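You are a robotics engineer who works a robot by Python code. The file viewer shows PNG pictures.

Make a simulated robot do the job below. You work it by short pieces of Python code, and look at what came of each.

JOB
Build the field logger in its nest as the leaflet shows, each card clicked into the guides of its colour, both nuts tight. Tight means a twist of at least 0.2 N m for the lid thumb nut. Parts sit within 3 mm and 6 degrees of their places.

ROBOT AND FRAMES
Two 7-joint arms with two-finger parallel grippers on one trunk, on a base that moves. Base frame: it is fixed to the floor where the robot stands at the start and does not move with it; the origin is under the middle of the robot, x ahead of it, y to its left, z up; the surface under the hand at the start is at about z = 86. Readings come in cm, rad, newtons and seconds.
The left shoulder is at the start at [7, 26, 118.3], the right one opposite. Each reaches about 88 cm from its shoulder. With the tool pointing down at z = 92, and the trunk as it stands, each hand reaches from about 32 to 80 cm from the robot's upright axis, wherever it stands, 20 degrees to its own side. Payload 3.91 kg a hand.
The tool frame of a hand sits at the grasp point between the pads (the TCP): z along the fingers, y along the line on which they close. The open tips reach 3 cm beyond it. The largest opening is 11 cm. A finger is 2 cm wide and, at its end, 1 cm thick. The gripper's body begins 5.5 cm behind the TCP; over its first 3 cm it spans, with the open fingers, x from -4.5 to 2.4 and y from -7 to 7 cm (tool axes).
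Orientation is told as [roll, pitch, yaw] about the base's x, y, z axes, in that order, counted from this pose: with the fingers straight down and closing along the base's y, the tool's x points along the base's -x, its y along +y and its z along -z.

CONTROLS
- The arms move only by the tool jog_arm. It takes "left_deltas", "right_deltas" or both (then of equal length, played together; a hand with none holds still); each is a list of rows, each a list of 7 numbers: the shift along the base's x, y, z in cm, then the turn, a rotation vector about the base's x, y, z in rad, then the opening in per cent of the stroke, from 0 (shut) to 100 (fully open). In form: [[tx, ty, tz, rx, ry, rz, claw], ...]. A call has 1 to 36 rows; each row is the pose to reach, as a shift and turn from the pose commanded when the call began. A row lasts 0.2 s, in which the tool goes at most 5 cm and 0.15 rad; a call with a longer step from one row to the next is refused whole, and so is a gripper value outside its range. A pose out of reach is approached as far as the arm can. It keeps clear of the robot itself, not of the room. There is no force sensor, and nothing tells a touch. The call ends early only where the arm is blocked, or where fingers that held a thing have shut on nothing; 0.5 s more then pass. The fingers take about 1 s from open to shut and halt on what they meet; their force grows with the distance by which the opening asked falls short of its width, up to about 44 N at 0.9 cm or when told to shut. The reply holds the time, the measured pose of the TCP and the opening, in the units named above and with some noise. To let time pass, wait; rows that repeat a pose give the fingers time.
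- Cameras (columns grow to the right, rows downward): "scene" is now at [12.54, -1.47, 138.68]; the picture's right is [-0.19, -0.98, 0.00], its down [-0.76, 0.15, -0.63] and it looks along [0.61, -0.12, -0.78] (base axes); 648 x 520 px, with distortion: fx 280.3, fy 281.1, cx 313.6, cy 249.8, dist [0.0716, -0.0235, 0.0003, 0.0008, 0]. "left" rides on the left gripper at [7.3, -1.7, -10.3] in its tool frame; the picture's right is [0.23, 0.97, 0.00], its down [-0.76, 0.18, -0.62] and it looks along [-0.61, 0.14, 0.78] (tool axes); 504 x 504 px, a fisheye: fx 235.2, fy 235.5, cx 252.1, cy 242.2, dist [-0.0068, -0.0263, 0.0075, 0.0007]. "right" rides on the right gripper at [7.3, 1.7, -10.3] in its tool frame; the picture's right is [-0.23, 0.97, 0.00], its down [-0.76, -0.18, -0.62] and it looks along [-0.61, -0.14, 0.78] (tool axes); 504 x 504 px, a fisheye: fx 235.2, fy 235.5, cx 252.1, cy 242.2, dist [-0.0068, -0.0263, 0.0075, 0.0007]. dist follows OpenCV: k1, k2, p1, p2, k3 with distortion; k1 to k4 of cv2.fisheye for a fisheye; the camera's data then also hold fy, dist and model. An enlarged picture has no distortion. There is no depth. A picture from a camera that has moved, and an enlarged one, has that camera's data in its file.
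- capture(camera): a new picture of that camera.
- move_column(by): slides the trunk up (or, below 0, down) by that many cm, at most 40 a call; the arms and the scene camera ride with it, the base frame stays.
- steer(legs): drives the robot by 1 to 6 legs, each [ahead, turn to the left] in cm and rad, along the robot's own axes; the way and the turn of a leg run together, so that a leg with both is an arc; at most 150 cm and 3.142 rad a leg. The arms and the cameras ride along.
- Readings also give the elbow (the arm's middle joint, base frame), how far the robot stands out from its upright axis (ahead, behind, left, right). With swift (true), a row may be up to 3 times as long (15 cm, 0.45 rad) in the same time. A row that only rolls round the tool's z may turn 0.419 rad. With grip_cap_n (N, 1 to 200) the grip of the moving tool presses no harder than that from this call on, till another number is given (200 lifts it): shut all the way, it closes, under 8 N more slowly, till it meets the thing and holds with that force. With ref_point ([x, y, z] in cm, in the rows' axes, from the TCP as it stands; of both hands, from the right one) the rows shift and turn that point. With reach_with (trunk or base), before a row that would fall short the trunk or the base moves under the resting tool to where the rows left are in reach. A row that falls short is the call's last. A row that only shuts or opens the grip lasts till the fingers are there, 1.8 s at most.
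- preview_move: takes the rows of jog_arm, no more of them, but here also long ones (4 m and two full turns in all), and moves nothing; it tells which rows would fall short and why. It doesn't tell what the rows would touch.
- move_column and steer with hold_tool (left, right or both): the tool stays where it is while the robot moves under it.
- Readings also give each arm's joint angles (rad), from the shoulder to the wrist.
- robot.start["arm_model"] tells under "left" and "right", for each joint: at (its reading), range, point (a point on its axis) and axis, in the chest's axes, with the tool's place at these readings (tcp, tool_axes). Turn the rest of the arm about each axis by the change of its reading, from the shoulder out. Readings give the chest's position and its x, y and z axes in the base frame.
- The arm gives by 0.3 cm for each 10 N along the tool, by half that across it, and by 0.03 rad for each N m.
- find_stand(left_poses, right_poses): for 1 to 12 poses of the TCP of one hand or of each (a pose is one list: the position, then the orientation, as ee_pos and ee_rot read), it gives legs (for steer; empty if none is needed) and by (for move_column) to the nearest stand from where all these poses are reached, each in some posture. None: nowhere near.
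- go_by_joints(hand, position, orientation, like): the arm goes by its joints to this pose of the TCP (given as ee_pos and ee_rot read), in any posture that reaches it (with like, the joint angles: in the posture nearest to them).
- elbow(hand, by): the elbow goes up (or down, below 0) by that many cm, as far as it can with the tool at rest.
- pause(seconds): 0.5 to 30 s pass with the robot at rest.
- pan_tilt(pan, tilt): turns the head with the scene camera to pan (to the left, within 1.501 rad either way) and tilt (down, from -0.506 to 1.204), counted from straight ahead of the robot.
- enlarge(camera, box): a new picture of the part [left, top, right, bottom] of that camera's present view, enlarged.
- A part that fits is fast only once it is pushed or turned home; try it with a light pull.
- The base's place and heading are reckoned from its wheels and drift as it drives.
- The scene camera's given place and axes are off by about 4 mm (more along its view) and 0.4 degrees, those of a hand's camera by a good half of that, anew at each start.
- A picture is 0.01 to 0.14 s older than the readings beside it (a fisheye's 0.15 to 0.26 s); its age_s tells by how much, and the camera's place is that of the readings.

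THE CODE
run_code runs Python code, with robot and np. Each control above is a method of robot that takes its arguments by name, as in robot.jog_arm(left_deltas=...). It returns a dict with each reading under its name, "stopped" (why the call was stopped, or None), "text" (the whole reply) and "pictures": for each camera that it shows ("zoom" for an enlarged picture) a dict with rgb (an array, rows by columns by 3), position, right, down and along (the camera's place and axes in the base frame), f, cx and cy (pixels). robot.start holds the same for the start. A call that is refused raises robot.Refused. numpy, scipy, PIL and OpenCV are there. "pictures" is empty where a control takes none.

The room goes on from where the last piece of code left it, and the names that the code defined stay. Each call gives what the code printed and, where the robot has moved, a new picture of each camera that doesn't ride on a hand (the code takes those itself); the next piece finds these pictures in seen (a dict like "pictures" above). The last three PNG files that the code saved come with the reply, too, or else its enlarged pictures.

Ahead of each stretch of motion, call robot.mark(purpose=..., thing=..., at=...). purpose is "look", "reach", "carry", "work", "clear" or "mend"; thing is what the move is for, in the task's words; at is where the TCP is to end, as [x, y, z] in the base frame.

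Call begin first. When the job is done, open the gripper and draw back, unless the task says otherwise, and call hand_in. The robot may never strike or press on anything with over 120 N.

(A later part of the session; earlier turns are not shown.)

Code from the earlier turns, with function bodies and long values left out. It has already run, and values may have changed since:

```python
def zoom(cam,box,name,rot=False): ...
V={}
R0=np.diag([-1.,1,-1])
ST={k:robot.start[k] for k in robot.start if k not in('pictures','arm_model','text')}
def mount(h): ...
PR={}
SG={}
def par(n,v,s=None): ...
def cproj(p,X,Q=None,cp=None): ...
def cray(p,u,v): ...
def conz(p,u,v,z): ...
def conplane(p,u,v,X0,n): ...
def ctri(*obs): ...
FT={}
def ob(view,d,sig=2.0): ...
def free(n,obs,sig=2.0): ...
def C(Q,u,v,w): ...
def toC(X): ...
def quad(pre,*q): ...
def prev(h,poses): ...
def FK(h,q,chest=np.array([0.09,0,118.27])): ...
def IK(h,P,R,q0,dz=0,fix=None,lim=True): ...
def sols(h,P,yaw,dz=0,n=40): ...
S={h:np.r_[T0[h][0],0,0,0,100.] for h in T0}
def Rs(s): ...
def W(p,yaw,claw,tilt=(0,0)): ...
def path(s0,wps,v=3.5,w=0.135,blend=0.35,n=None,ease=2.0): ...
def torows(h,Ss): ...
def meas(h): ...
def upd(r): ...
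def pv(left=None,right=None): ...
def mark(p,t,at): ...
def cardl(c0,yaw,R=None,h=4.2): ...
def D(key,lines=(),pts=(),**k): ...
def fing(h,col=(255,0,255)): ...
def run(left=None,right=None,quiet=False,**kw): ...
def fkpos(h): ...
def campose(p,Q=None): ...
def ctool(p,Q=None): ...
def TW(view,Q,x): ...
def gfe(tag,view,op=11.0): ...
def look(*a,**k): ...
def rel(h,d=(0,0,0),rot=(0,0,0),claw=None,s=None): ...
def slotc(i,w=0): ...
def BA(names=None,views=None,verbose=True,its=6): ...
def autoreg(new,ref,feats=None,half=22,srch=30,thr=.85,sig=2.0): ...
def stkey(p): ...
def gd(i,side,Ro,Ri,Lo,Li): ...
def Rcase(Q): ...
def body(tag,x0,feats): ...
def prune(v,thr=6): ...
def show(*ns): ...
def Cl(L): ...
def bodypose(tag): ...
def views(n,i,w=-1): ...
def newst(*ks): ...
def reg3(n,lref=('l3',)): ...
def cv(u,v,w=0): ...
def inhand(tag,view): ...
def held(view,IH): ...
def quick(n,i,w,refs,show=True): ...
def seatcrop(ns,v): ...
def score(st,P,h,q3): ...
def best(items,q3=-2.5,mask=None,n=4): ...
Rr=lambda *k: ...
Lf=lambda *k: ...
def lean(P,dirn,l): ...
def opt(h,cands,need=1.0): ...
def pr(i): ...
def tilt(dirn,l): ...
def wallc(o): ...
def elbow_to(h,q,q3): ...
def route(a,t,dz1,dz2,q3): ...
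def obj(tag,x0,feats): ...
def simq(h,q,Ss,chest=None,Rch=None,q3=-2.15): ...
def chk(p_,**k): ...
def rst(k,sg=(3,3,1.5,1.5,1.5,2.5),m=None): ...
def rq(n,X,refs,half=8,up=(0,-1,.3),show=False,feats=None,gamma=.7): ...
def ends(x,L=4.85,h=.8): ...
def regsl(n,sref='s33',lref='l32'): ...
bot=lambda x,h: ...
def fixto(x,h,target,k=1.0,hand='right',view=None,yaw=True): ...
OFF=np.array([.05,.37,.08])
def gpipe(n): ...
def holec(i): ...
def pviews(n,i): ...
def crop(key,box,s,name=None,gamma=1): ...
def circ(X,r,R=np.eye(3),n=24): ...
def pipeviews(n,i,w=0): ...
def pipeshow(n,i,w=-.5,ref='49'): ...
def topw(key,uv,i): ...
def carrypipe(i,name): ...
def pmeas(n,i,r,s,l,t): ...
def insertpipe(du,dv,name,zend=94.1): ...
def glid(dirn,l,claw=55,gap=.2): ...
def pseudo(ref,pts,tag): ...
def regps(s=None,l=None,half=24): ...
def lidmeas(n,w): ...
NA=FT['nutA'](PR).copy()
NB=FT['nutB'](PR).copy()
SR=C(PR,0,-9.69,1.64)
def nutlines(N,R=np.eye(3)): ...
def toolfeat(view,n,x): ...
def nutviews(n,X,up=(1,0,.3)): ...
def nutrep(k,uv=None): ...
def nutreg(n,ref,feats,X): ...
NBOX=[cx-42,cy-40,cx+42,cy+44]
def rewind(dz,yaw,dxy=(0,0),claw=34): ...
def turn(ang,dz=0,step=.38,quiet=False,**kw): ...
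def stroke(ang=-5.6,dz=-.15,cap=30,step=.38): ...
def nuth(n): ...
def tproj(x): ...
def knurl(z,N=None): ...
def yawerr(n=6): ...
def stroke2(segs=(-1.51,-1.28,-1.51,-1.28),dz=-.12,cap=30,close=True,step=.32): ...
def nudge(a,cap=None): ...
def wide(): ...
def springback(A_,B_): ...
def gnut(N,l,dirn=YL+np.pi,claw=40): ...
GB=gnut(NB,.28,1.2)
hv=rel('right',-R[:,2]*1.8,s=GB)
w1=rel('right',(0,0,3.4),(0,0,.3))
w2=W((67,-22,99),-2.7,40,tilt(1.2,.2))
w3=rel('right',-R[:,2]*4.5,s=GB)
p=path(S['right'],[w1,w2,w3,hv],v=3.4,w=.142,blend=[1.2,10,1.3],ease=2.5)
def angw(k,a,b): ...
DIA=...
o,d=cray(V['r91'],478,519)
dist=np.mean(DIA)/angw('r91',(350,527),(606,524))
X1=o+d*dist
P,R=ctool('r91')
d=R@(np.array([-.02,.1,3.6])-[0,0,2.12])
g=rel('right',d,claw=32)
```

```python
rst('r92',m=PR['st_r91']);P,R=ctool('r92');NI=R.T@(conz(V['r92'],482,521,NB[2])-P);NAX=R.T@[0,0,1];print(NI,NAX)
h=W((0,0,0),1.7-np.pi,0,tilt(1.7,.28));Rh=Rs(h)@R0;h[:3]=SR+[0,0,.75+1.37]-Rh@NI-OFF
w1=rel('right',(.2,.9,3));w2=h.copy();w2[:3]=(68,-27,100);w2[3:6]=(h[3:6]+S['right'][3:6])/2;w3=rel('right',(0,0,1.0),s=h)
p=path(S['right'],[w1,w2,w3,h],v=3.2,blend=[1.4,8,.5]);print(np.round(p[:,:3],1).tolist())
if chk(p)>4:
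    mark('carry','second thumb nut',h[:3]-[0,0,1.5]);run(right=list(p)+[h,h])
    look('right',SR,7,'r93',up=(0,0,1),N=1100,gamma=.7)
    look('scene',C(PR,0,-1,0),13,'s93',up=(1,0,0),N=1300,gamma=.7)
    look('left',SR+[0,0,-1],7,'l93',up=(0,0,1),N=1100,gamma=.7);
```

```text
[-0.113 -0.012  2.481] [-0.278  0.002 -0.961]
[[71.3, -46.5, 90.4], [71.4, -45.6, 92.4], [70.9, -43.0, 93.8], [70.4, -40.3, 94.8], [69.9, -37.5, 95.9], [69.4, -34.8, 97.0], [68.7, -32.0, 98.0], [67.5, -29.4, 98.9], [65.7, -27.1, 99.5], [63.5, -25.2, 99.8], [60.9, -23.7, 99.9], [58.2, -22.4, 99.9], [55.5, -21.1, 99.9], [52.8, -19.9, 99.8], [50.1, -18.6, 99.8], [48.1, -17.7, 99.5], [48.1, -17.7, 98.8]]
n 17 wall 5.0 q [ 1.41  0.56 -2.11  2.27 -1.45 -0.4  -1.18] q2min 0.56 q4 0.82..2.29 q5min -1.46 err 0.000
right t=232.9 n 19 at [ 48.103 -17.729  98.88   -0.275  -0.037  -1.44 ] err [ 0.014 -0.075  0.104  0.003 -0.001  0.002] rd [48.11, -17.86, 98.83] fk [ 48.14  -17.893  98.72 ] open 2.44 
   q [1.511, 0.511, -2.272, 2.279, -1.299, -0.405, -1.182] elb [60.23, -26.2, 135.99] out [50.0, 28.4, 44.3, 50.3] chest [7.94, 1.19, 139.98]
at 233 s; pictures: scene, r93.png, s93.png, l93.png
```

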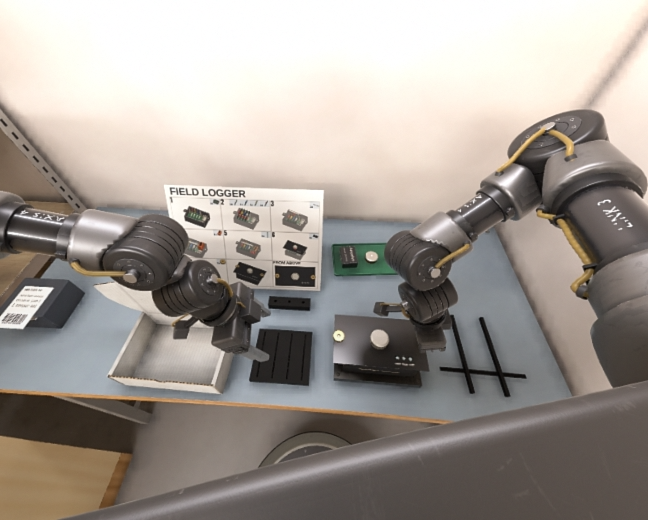

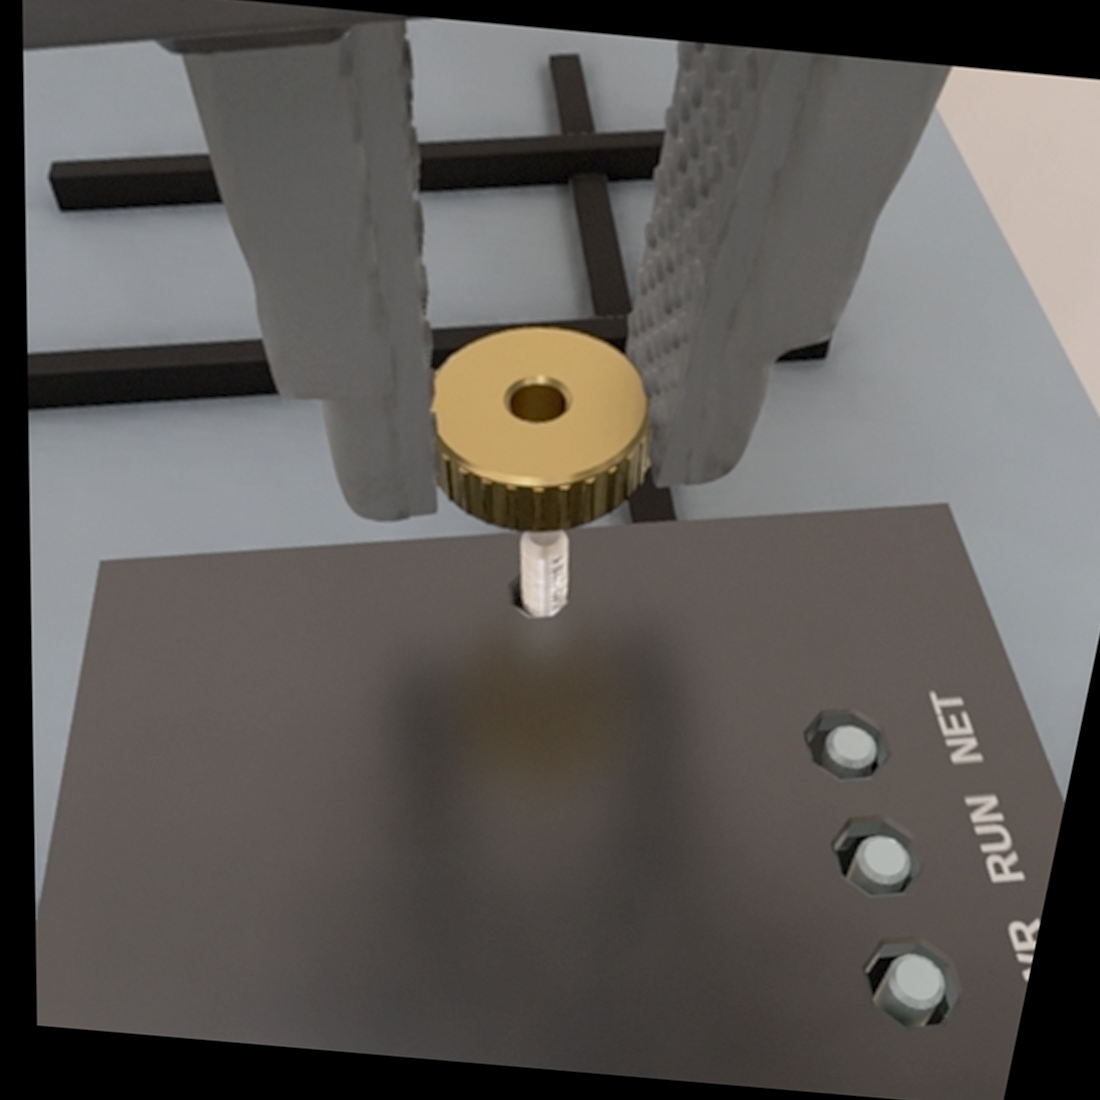

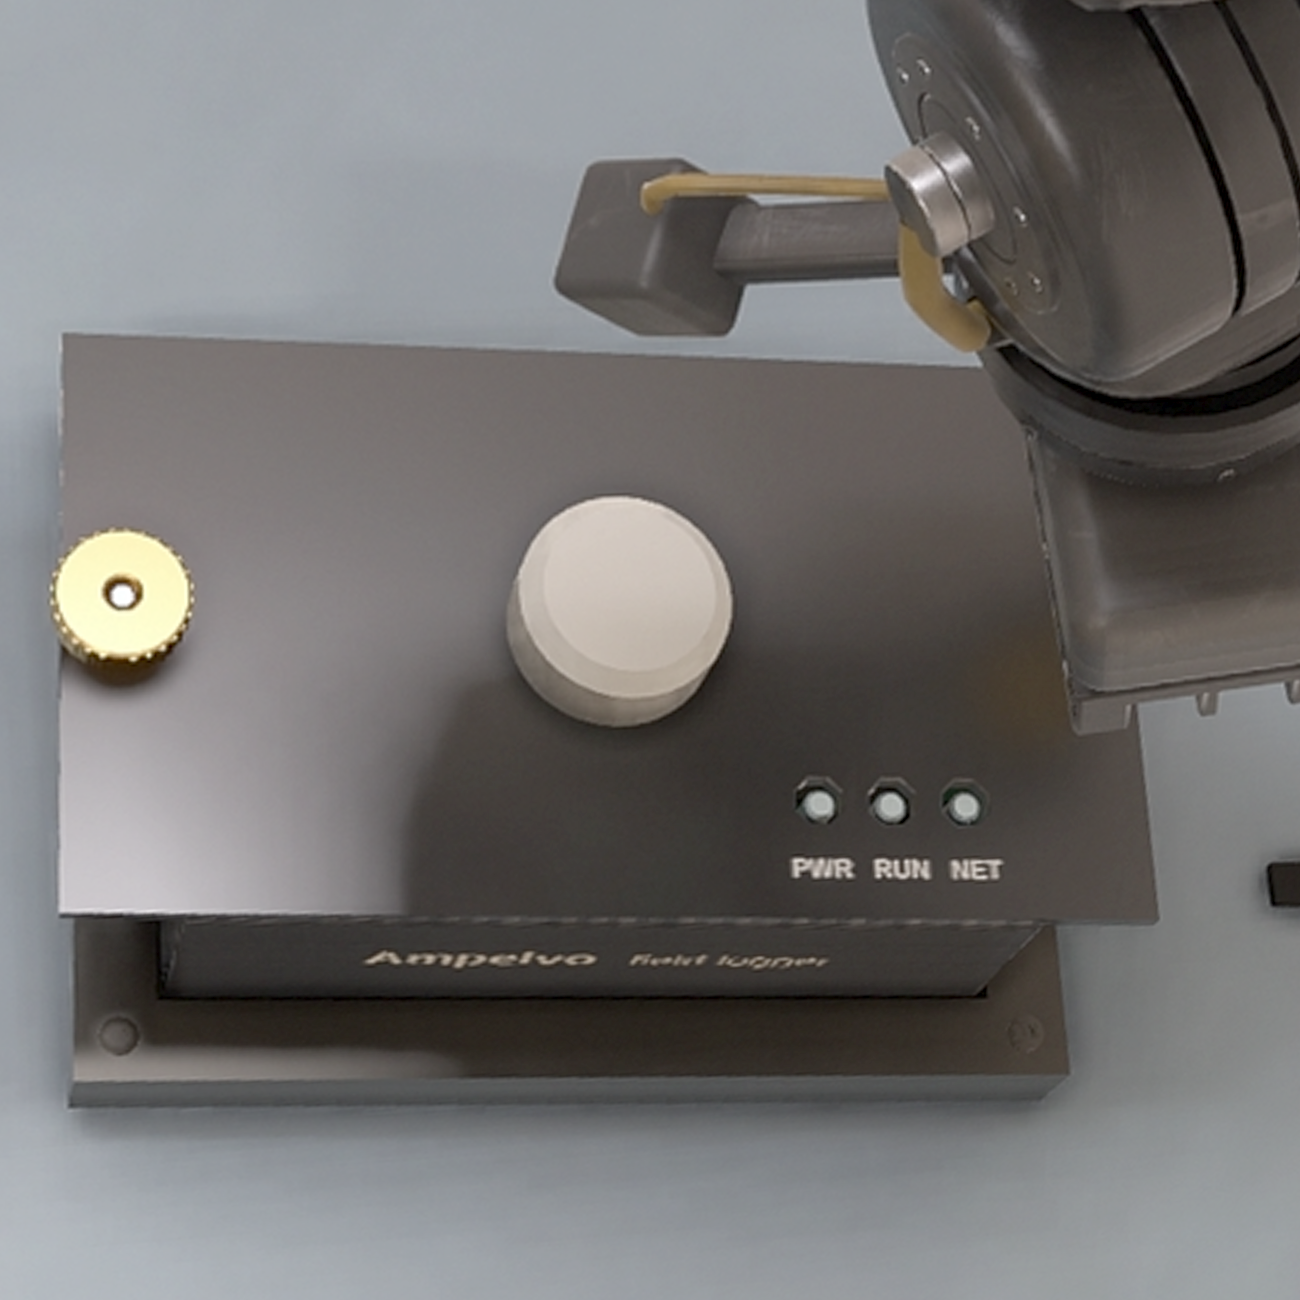

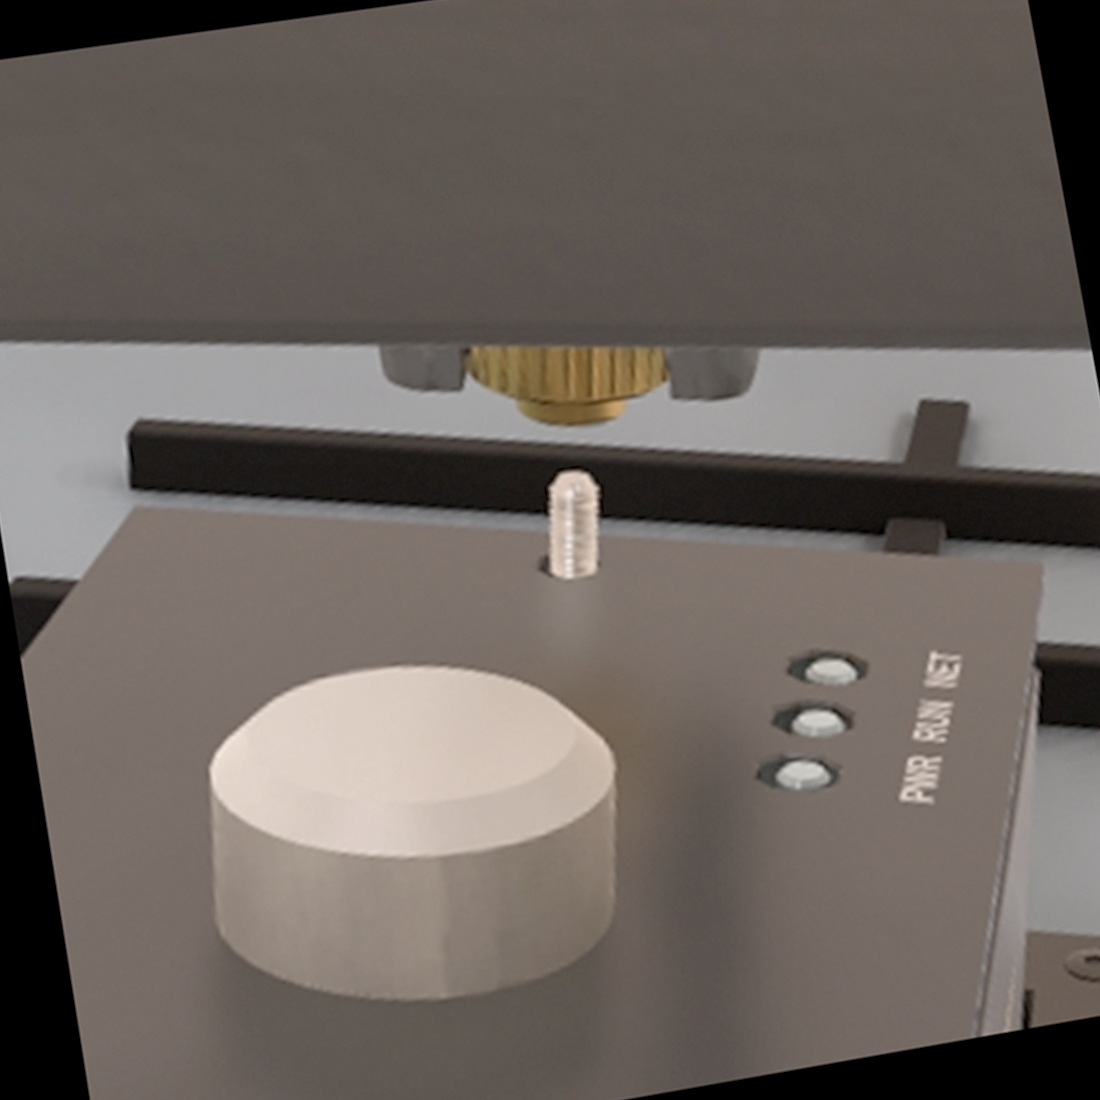

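```python
rst('r93',m=[0,.25,.1,0,0,0]);rst('l93',m=PR['st_l73'])
FT['studRl']=lambda Q:C(Q,0,-9.69+.3,.38)
ob('r93',{'t73BR':(100,562),'t73FR':(948,503),'t73P2':(847,744),'t73P1':(877,856),'t73P0':(912,983),'studRl':(544,617)})
ob('l93',{'t73BR':(135,508),'t73FR':(1045,565),'studR':(575,475),'t73P2':(827,669),'t73P1':(813,720),'t73P0':(798,774)})
P,R=ctool('r93')
ta=R.T@(conplane(V['r93'],436,512,P+R@[0,0,2.95],R[:,2])-P);tb=R.T@(conplane(V['r93'],660,486,P+R@[0,0,2.95],R[:,2])-P);print(ta,tb)
toolfeat('r93','tip93a',ta);toolfeat('r93','tip93b',tb);ob('l93',{'tip93a':(461,390),'tip93b':(673,397)},3)
body('n93',[0,-9.69,3.7,0,0,0],{'T':lambda Q:[0,0,0],'K':lambda Q:[0,1.3,-.8],'B':lambda Q:[0,.68,-1.37]});SG['n93'][3:]=[.015,.015,.2]
ob('r93',{'n93T':(538,400)});ob('l93',{'n93B':(571,424),'n93K':(570,402)})
BA(['st','n93'],['r93','l93'],its=15);show('n93')
P,R=ctool('r93');N=FT['n93T'](PR);print(R.T@(N-P),NI,P-S['right'][:3])
D('r93',nutlines(N)+[circ(SR,.3),circ(C(PR,0,-9.69,.38),.3)],crop=(380,300,720,640));D('l93',nutlines(N)+[circ(SR,.3),circ(C(PR,0,-9.69,.38),.3)],crop=(420,300,720,600))
```

```text
[0.957 1.327 2.95 ] [ 0.962 -1.337  2.95 ]
r93 7 rms 2.1 [('studRl', [3.7, -2.7])]; l93 10 rms 1.5 []; 
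n93 [0.0698, -9.8573, 3.8843, -0.0062, 0.0002, 0.1384] +- [0.025, 0.071, 0.044, 0.014, 0.014, 0.031]
[0.026 0.011 2.245] [-0.113 -0.012  2.481] [ 0.132 -0.001  0.017]
at 233 s; pictures: r93.png, l93.png
```

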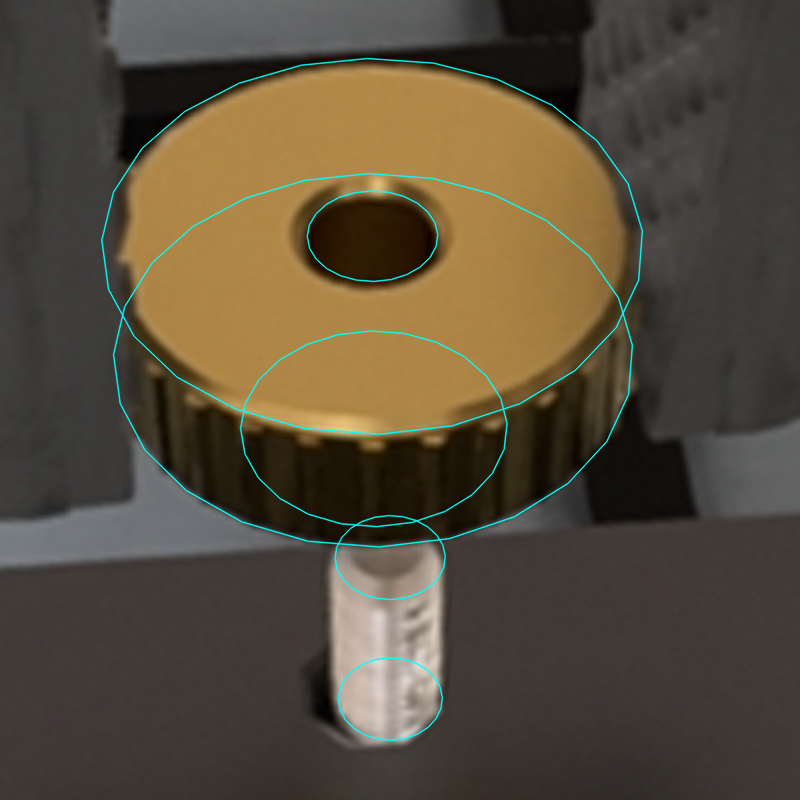

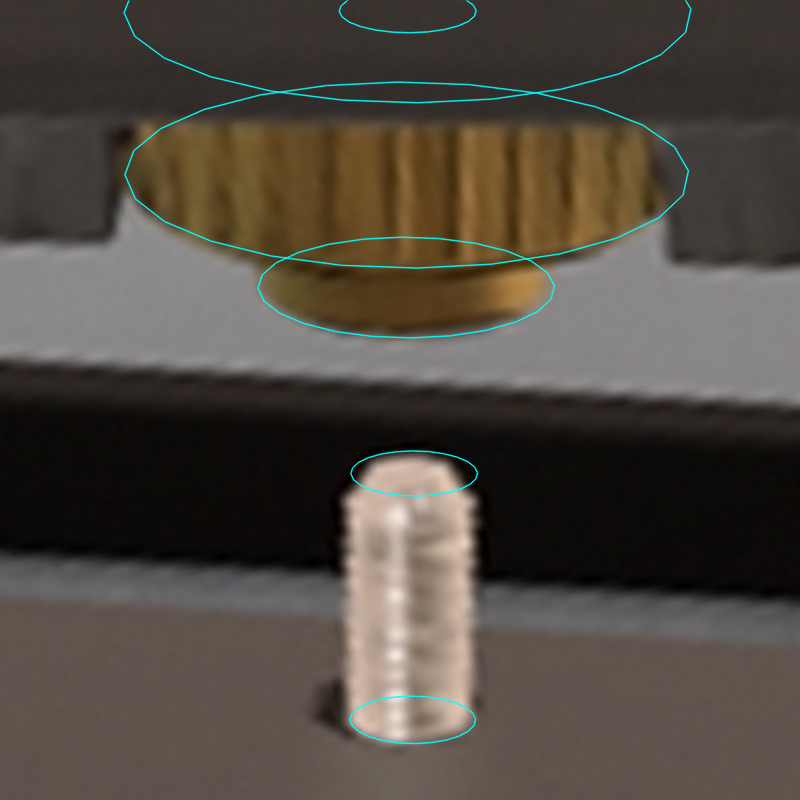

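```python
NI=R.T@(N-P)
g=rel('right',cv(-.04,.15,-.6));run(right=[g,g,g])
def nut2(n):
    r,l='r%d'%n,'l%d'%n
    look('right',SR,7,r,up=(0,0,1),N=1100,gamma=.7);look('left',SR+[0,0,-1],7,l,up=(0,0,1),N=1100,gamma=.7)
    rst(r,m=PR['st_r93']);rst(l,m=PR['st_l93']);F=['t73BR','t73FR','t73P0','t73P1','t73P2']
    autoreg(r,'r93',F,half=32,srch=25,thr=.8);autoreg(l,'l93',F,half=28,srch=22,thr=.8);BA(['st'],[r,l],its=15)
    P,R=ctool(r);N=P+R@NI;print('top',toC(N),'bottom',toC(N-R@NAX*1.37),P-S['right'][:3])
    D(r,nutlines(N)+[circ(SR,.3),circ(C(PR,0,-9.69,.38),.3)],crop=(380,320,720,660));D(l,nutlines(N)+[circ(SR,.3),circ(C(PR,0,-9.69,.38),.3)],crop=(420,300,720,600))
nut2(94)
```

```text
right t=233.8 n 3 at [ 48.021 -17.769  98.242  -0.276  -0.04   -1.441] err [-0.019 -0.262  0.066  0.002 -0.004  0.001] rd [48.0, -17.8, 98.25] fk [ 48.12  -17.889  98.167] open 2.44 
   q [1.497, 0.508, -2.274, 2.265, -1.295, -0.415, -1.187] elb [60.3, -26.01, 135.85] out [50.0, 28.4, 44.3, 50.2] chest [7.96, 1.14, 139.98]
auto r94 5 / 5
auto l94 5 / 5
r94 5 rms 0.9 []; l94 5 rms 0.8 []; 
top [-0.057 -9.758  3.327] bottom [-0.056 -9.753  1.957] [ 0.041 -0.055  0.059]
at 234 s; pictures: scene, r94.png, l94.png
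```

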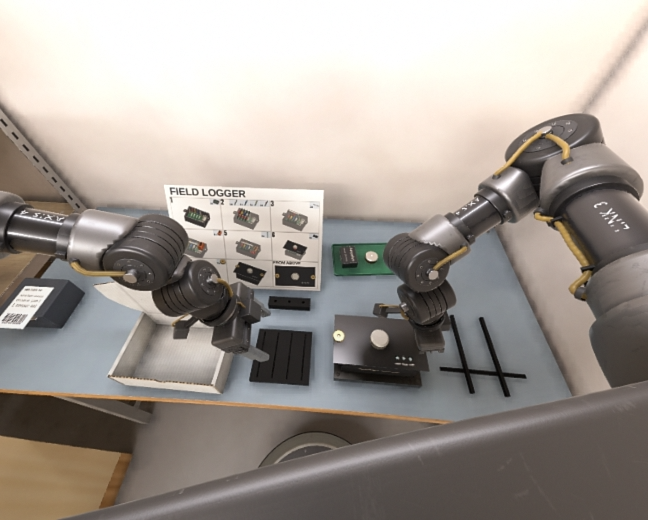

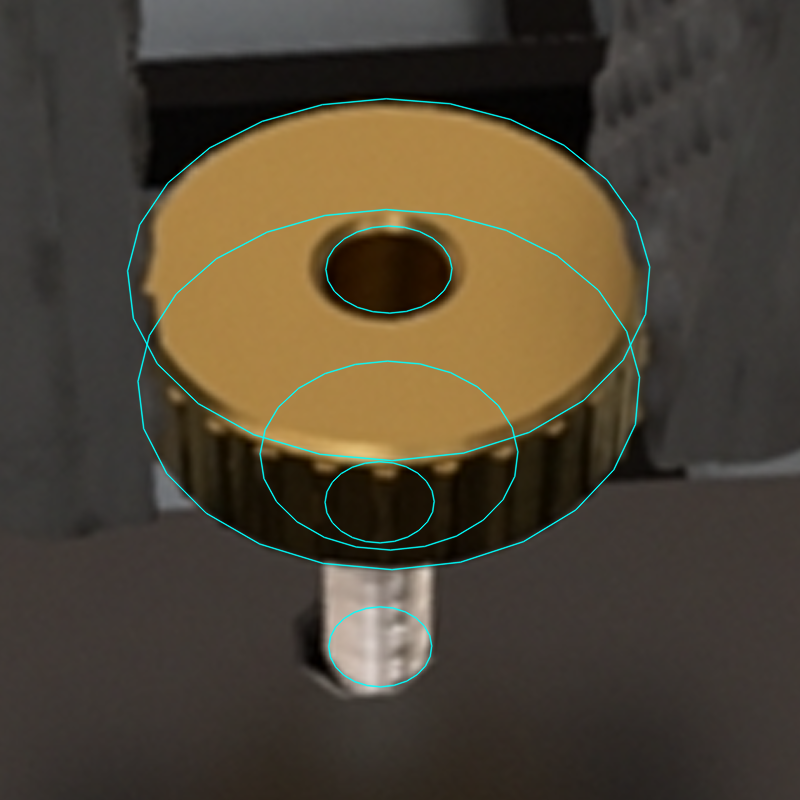

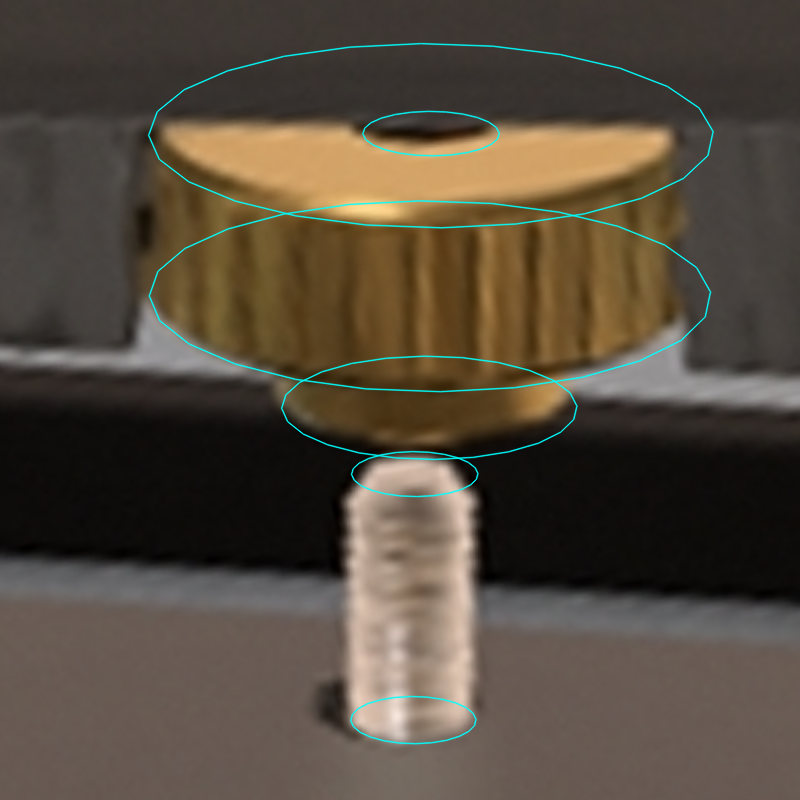

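```python
rows=[rel('right',cv(.04,.02,z)) for z in (-.2,-.42,-.65,-.9,-.9,-.9)];run(right=rows);nut2(95)
```

```text
right t=235.1 n 6 at [ 48.152 -17.715  97.014  -0.283  -0.039  -1.44 ] err [ 0.074 -0.23  -0.263 -0.005 -0.003  0.001] rd [48.0, -17.67, 97.12] fk [ 48.11  -17.759  97.104] open 2.43 
   q [1.468, 0.496, -2.278, 2.229, -1.29, -0.428, -1.204] elb [59.67, -25.65, 134.68] out [50.0, 28.4, 44.2, 49.9] chest [7.96, 1.16, 140.09]
auto r95 5 / 5
auto l95 5 / 5
r95 5 rms 2.4 []; l95 5 rms 1.1 []; 
top [ 0.    -9.815  2.111] bottom [-0.002 -9.819  0.741] [ 0.066 -0.116 -0.261]
at 235 s; pictures: scene, r95.png, l95.png
```

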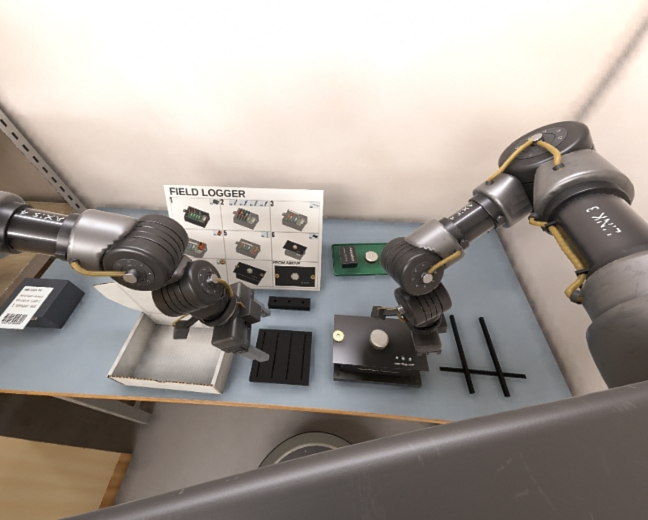

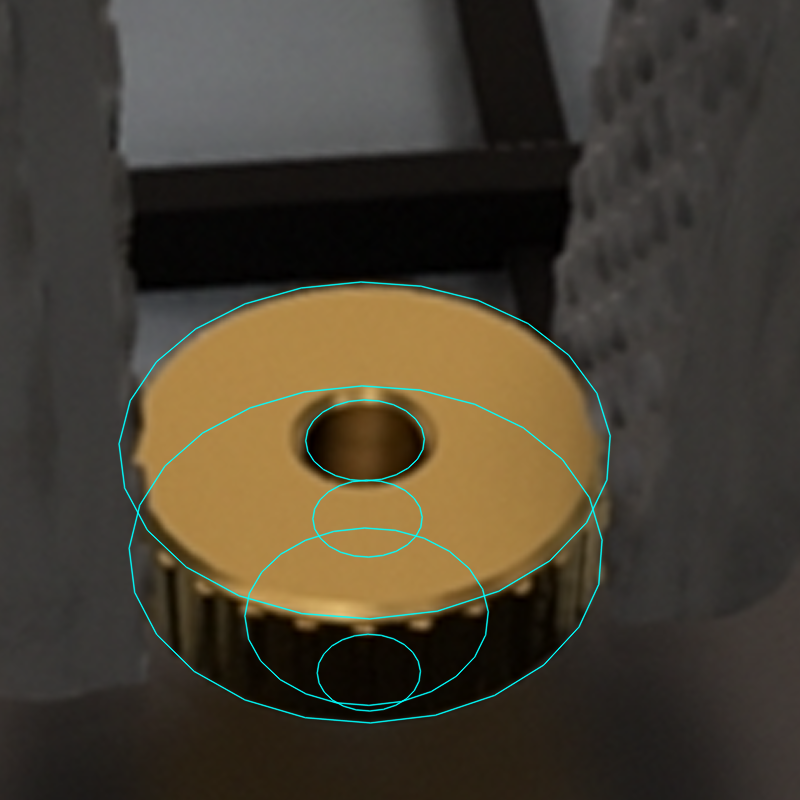

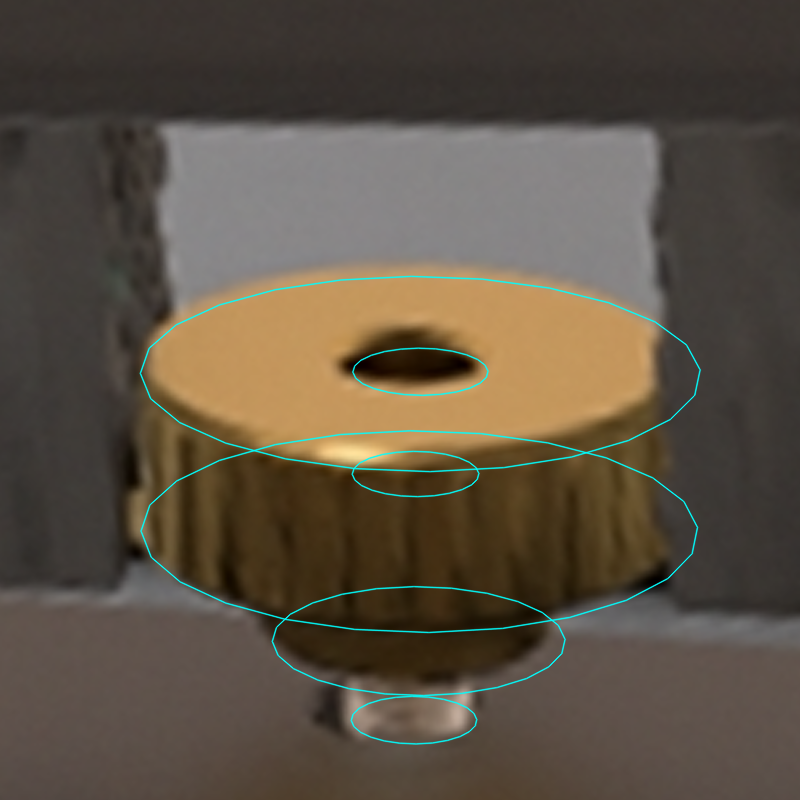

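```python
run(right=[rel('right',claw=40)],quiet=True);print(ST['right_opening'])
NT=C(PR,0,-9.69,2.22)
u=W(NT+[0,0,2.0]-[.05,.05,0],-0.3,36)
o=simq('right',ST['right_joint angles'],path(S['right'],[u]),q3=-2.25);u[5]+=o[-1,6]+2.78;Y1=u[5];print(Y1)
p=path(S['right'],[u],w=.142,ease=1.5)
if chk(p)>4 and ST['right_opening']>4:
    mark('reach','second thumb nut',u[:3]);run(right=list(p)+[u,u])
    e=ST['right_elbow'];print('wall',e[1]-8.5-(-57.5+.064*e[0]))
    z=zoom('right',NBOX,'za.png');print(knurl(z,27))
    look('left',SR+[0,0,-1],7,'l96',up=(0,0,1),N=1100,gamma=.7);look('right',SR,7,'r96',up=(1,0,.3),N=1100,gamma=.7)
```

```text
4.42
-0.2820890737785657
n 10 wall 7.0 q [ 1.37  0.85 -2.08  2.27 -1.11 -0.52 -2.78] q2min 0.55 q4 2.23..2.27 q5min -1.39 err 0.000
right t=238.6 n 12 at [ 48.194 -17.989  96.735  -0.004  -0.003  -0.282] err [ 0.015  0.135 -0.228 -0.004 -0.003  0.   ] rd [48.03, -18.18, 96.9] fk [ 48.011 -18.057  96.851] open 4.14 
   q [1.408, 0.829, -2.152, 2.267, -1.068, -0.52, -2.775] elb [56.49, -37.5, 133.89] out [50.1, 28.4, 44.3, 60.0] chest [7.86, 1.28, 140.04]
wall 7.884639999999997
(np.float64(0.6746198737728676), np.float64(852.3616460417335), array([167.169, 188.353, 127.662]))
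at 239 s; pictures: scene, za.png, l96.png, r96.png
```

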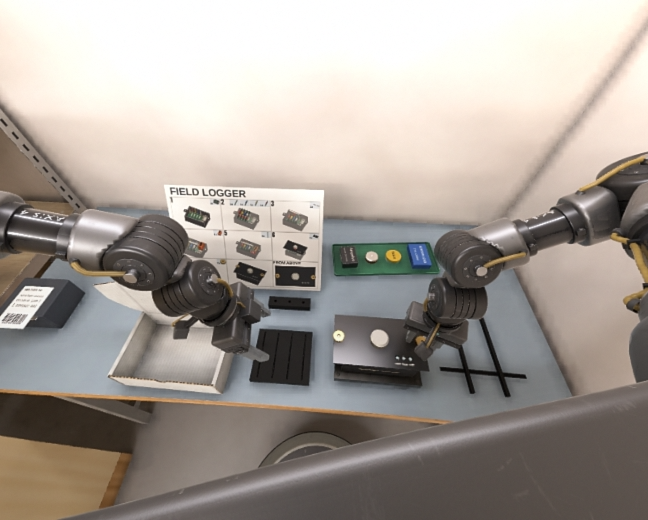

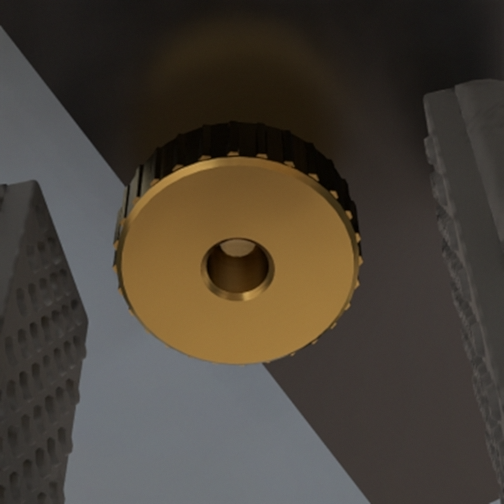

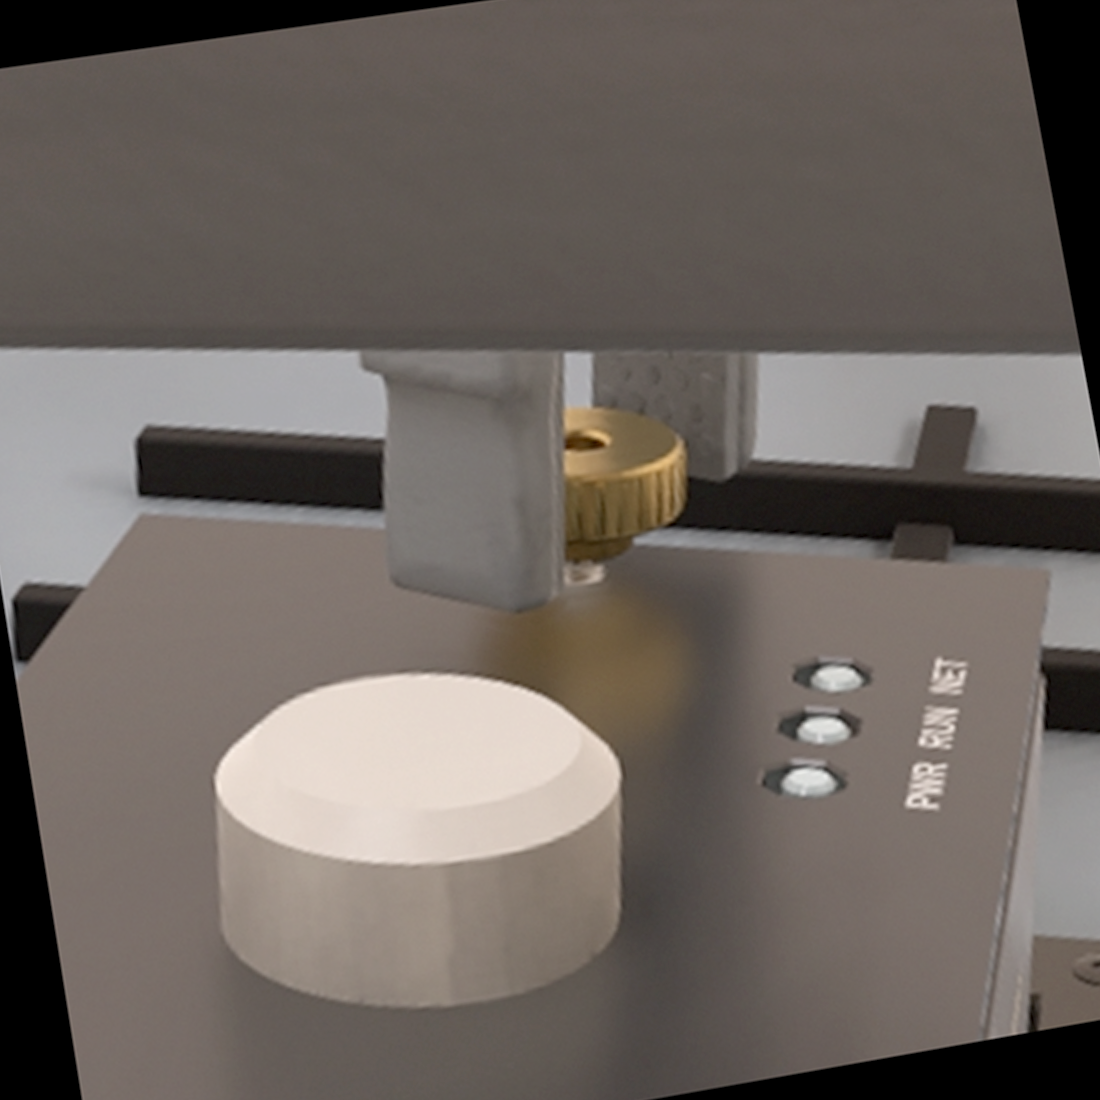

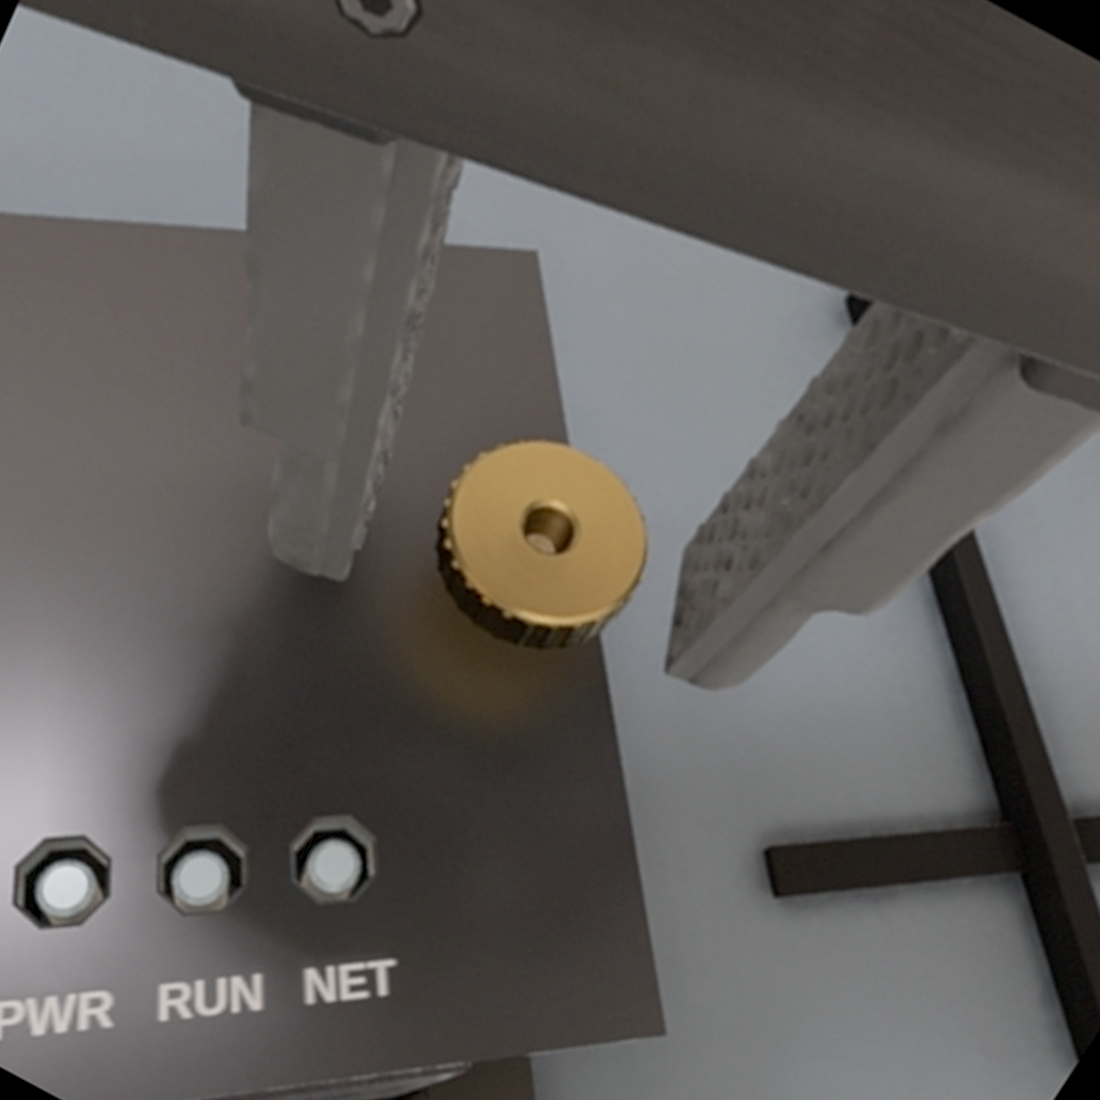

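```python
rst('r96',m=[0,.1,.1,0,0,0]);ob('r96',{'t73BR':(537,251),'t73FR':(666,1033),'t73P2':(334,859),'t73P1':(202,869),'t73P0':(63,881)})
BA(['st'],['r96'],its=15);P,R=ctool('r96');N=conz(V['r96'],549,529,NT[2]);t=R.T@(N-P);print(toC(N),t)
def nuth2(n):
    l='l%d'%n;look('left',SR+[0,0,-1],7,l,up=(0,0,1),N=1100,gamma=.7);rst(l,m=PR['st_l93']);autoreg(l,'l93',['t73BR','t73FR','t73P0','t73P1','t73P2'],half=28,srch=22,thr=.8);BA(['st'],[l],its=15)
    D(l,nutlines(C(PR,0,-9.69,.44+1.37)),crop=(400,330,760,660))
if np.abs(t-[0,0,1.98]).max()<.3:
    g=rel('right',R@(t-[0,0,1.98])*.85,claw=30);mark('work','second thumb nut',g[:3])
    run(right=[g,rel('right',claw=0,s=g)],grip_cap_n=30,quiet=True);za=zoom('right',NBOX,'za.png');print(ST['right_opening'],knurl(za,27))
    turn(-5.5,-.3,.36);zb=zoom('right',NBOX,'zb.png');print(knurl(zb,27));nuth2(97)
    e=ST['right_elbow'];print('wall',e[1]-8.5-(-57.5+.064*e[0]))
```

```text
r96 5 rms 1.5 []; 
[-0.035 -9.703  2.22 ] [-0.003 -0.088  1.905]
2.44 (np.float64(0.9986280561472707), np.float64(1032.9184485103788), array([172.509, 200.439, 122.142]))
right t=244.3 n 18 at [ 48.075 -18.291  96.746  -0.006   0.003  -5.773] err [-0.087 -0.096  0.02  -0.006  0.003  0.009] rd [48.01, -18.38, 96.98] fk [ 47.931 -18.265  96.906] open 2.43 
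   q [1.353, 0.857, -2.061, 2.26, -1.129, -0.513, 2.702] elb [55.63, -38.56, 132.79] out [49.9, 28.4, 44.2, 60.6] chest [7.62, 1.17, 140.11]
(np.float64(2.5148559520535985), np.float64(1039.901572191867), array([168.677, 199.35 , 122.106]))
auto l97 5 / 5
l97 5 rms 1.3 []; 
wall 6.8796800000000005
at 244 s; pictures: scene, za.png, zb.png, l97.png
```

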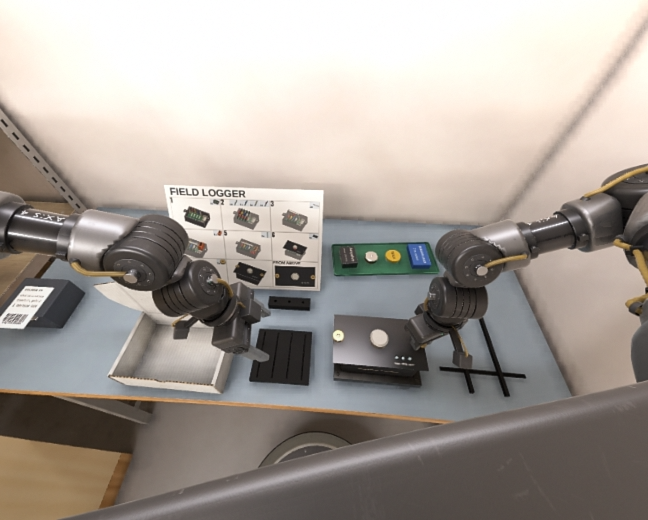

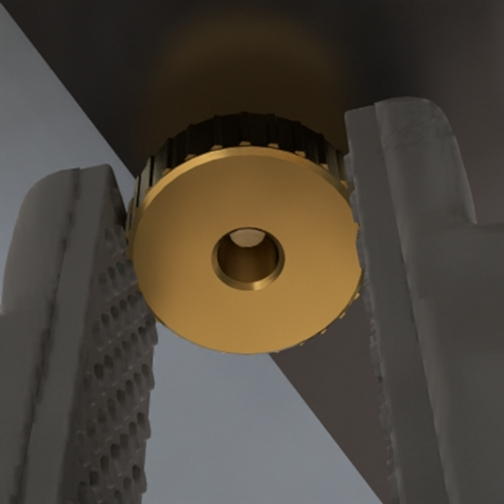

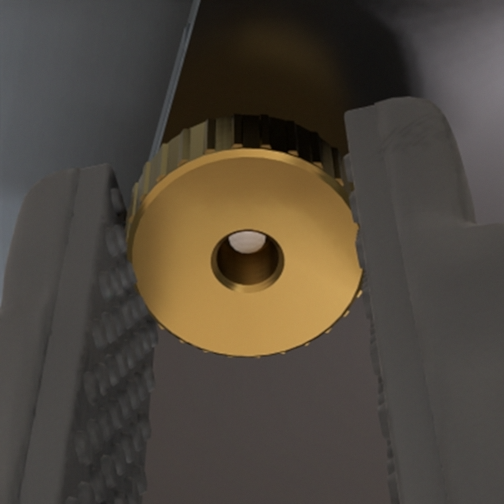

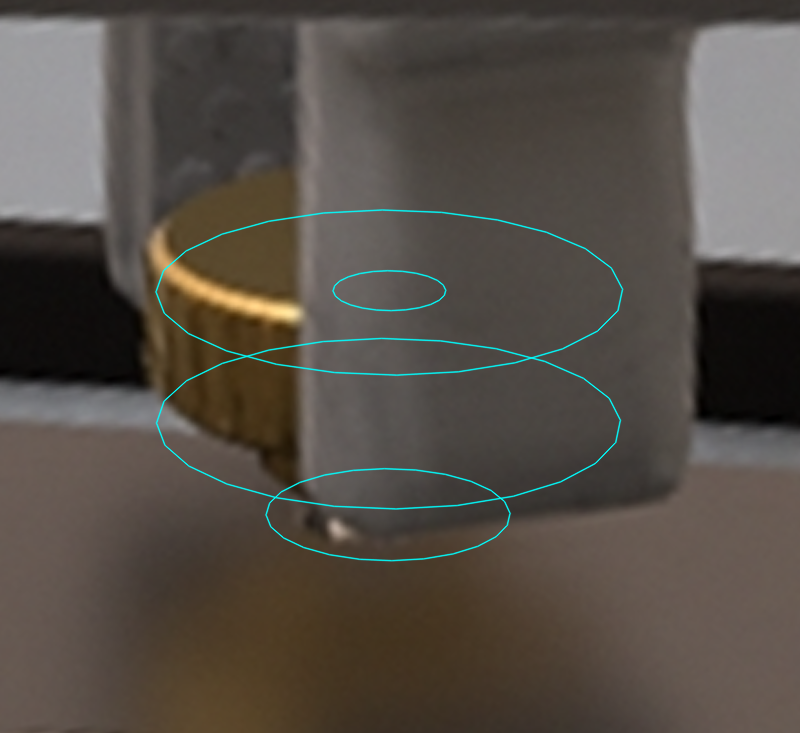

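```python
if rewind(.2,Y1):
    zz=stroke(-5.55,dz=-.13,step=.37);print([np.round(np.r_[knurl(z,27)[0],knurl(z,27)[2]],2) for z in zz]);nuth2(98)
```

```text
right t=248.4 n 15 at [ 48.071 -18.131  96.777   0.002  -0.007  -0.279] err [-0.09   0.065 -0.149  0.002 -0.007  0.003] rd [48.08, -18.09, 96.88] fk [ 48.012 -18.222  96.849] open 3.76 
   q [1.391, 0.84, -2.135, 2.264, -1.072, -0.529, -2.791] elb [55.94, -37.77, 133.72] out [50.1, 28.4, 44.3, 60.3] chest [7.85, 1.2, 140.24]
grip 2.51
right t=253.2 n 18 at [ 48.119 -18.27   96.657  -0.003   0.003  -5.826] err [-0.043 -0.075 -0.14  -0.003  0.003  0.006] rd [47.97, -18.29, 96.76] fk [ 48.015 -18.329  96.79 ] open 2.51 
   q [1.34, 0.859, -2.053, 2.257, -1.129, -0.52, 2.752] elb [55.69, -38.62, 132.79] out [50.0, 28.4, 44.2, 60.7] chest [7.85, 1.09, 140.27]
[array([ -0.69, 166.01, 198.63, 123.72]), array([ -0.68, 164.31, 197.81, 123.22])]
auto l98 5 / 5
l98 5 rms 0.8 [];
at 253 s; pictures: scene, za.png, zb.png, l98.png
```

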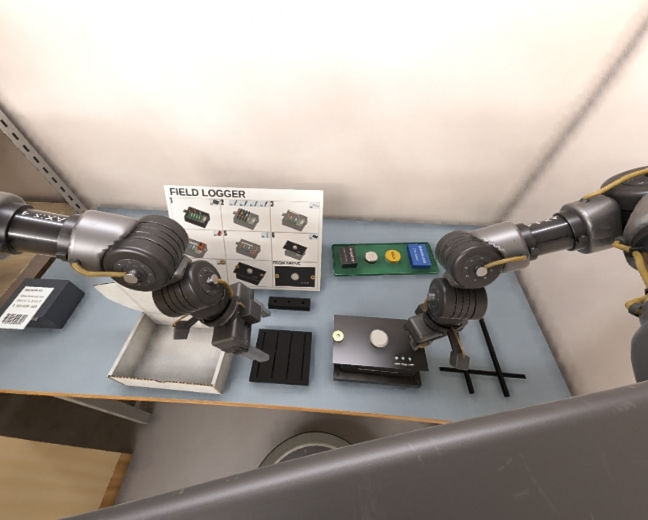

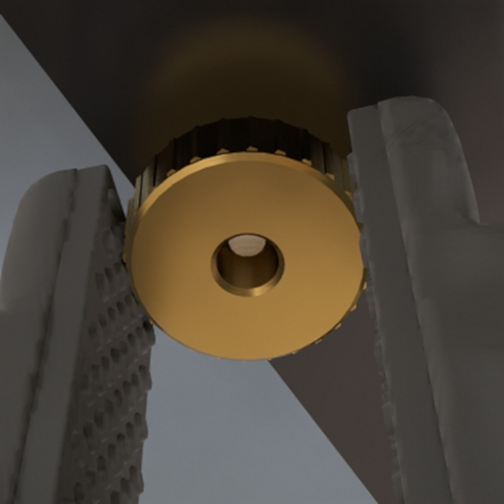

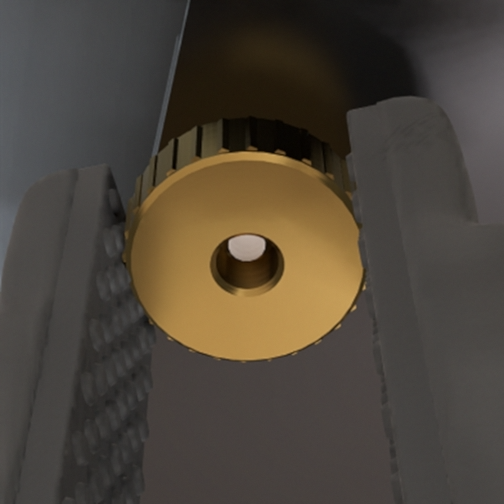

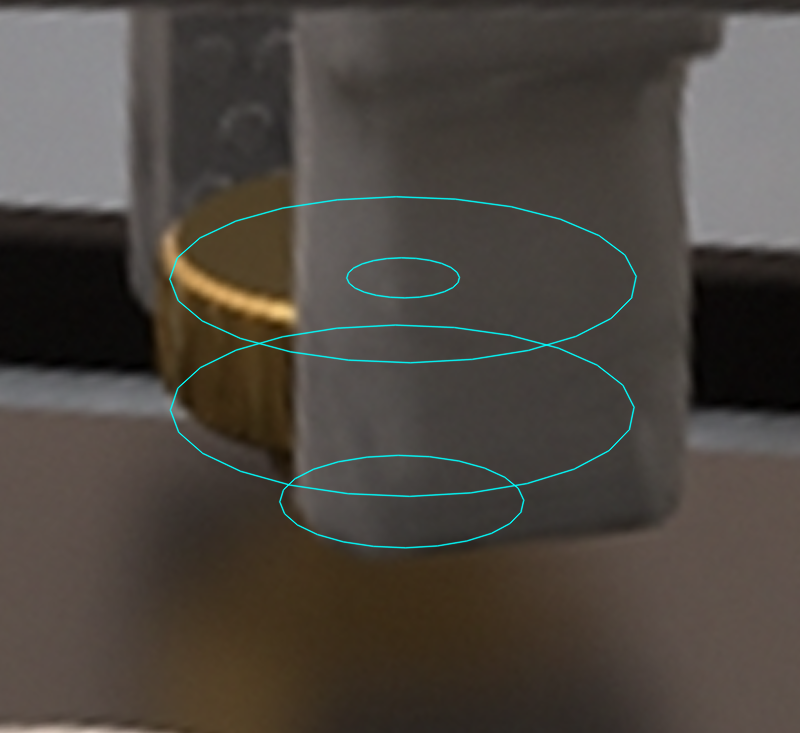

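```python
for i in range(2):
    if not rewind(.05,Y1):break
    zz=stroke(-5.55,dz=-.13,step=.37);kk=[knurl(z,27) for z in zz];print([np.round(np.r_[k[0],k[2]],2) for k in kk])
    if abs((kk[1][0]-kk[0][0]+np.pi)%(2*np.pi)-np.pi)>.75:print('shifted');break
nuth2(99)
```

```text
right t=257.6 n 15 at [ 48.324 -18.118  96.662  -0.001  -0.004  -0.278] err [ 0.162  0.078 -0.184 -0.001 -0.004  0.004] rd [48.08, -18.04, 96.73] fk [ 48.218 -17.99   96.805] open 3.81 
   q [1.393, 0.836, -2.138, 2.257, -1.066, -0.525, -2.796] elb [56.2, -37.98, 133.9] out [50.1, 28.4, 44.3, 60.2] chest [7.91, 1.3, 140.28]
grip 2.46
right t=262.7 n 18 at [ 48.174 -18.233  96.542  -0.003   0.002  -5.83 ] err [ 0.012 -0.037 -0.175 -0.003  0.002  0.002] rd [48.13, -18.26, 96.56] fk [ 48.086 -18.239  96.492] open 2.46 
   q [1.328, 0.862, -2.04, 2.251, -1.134, -0.522, 2.747] elb [55.19, -38.68, 132.58] out [50.0, 28.4, 44.2, 60.7] chest [7.85, 1.21, 140.12]
[array([  0.92, 163.83, 197.5 , 123.62]), array([  1.84, 161.96, 197.07, 123.57])]
shifted
auto l99 5 / 5
l99 5 rms 1.2 [];
at 263 s; pictures: scene, za.png, zb.png, l99.png
```

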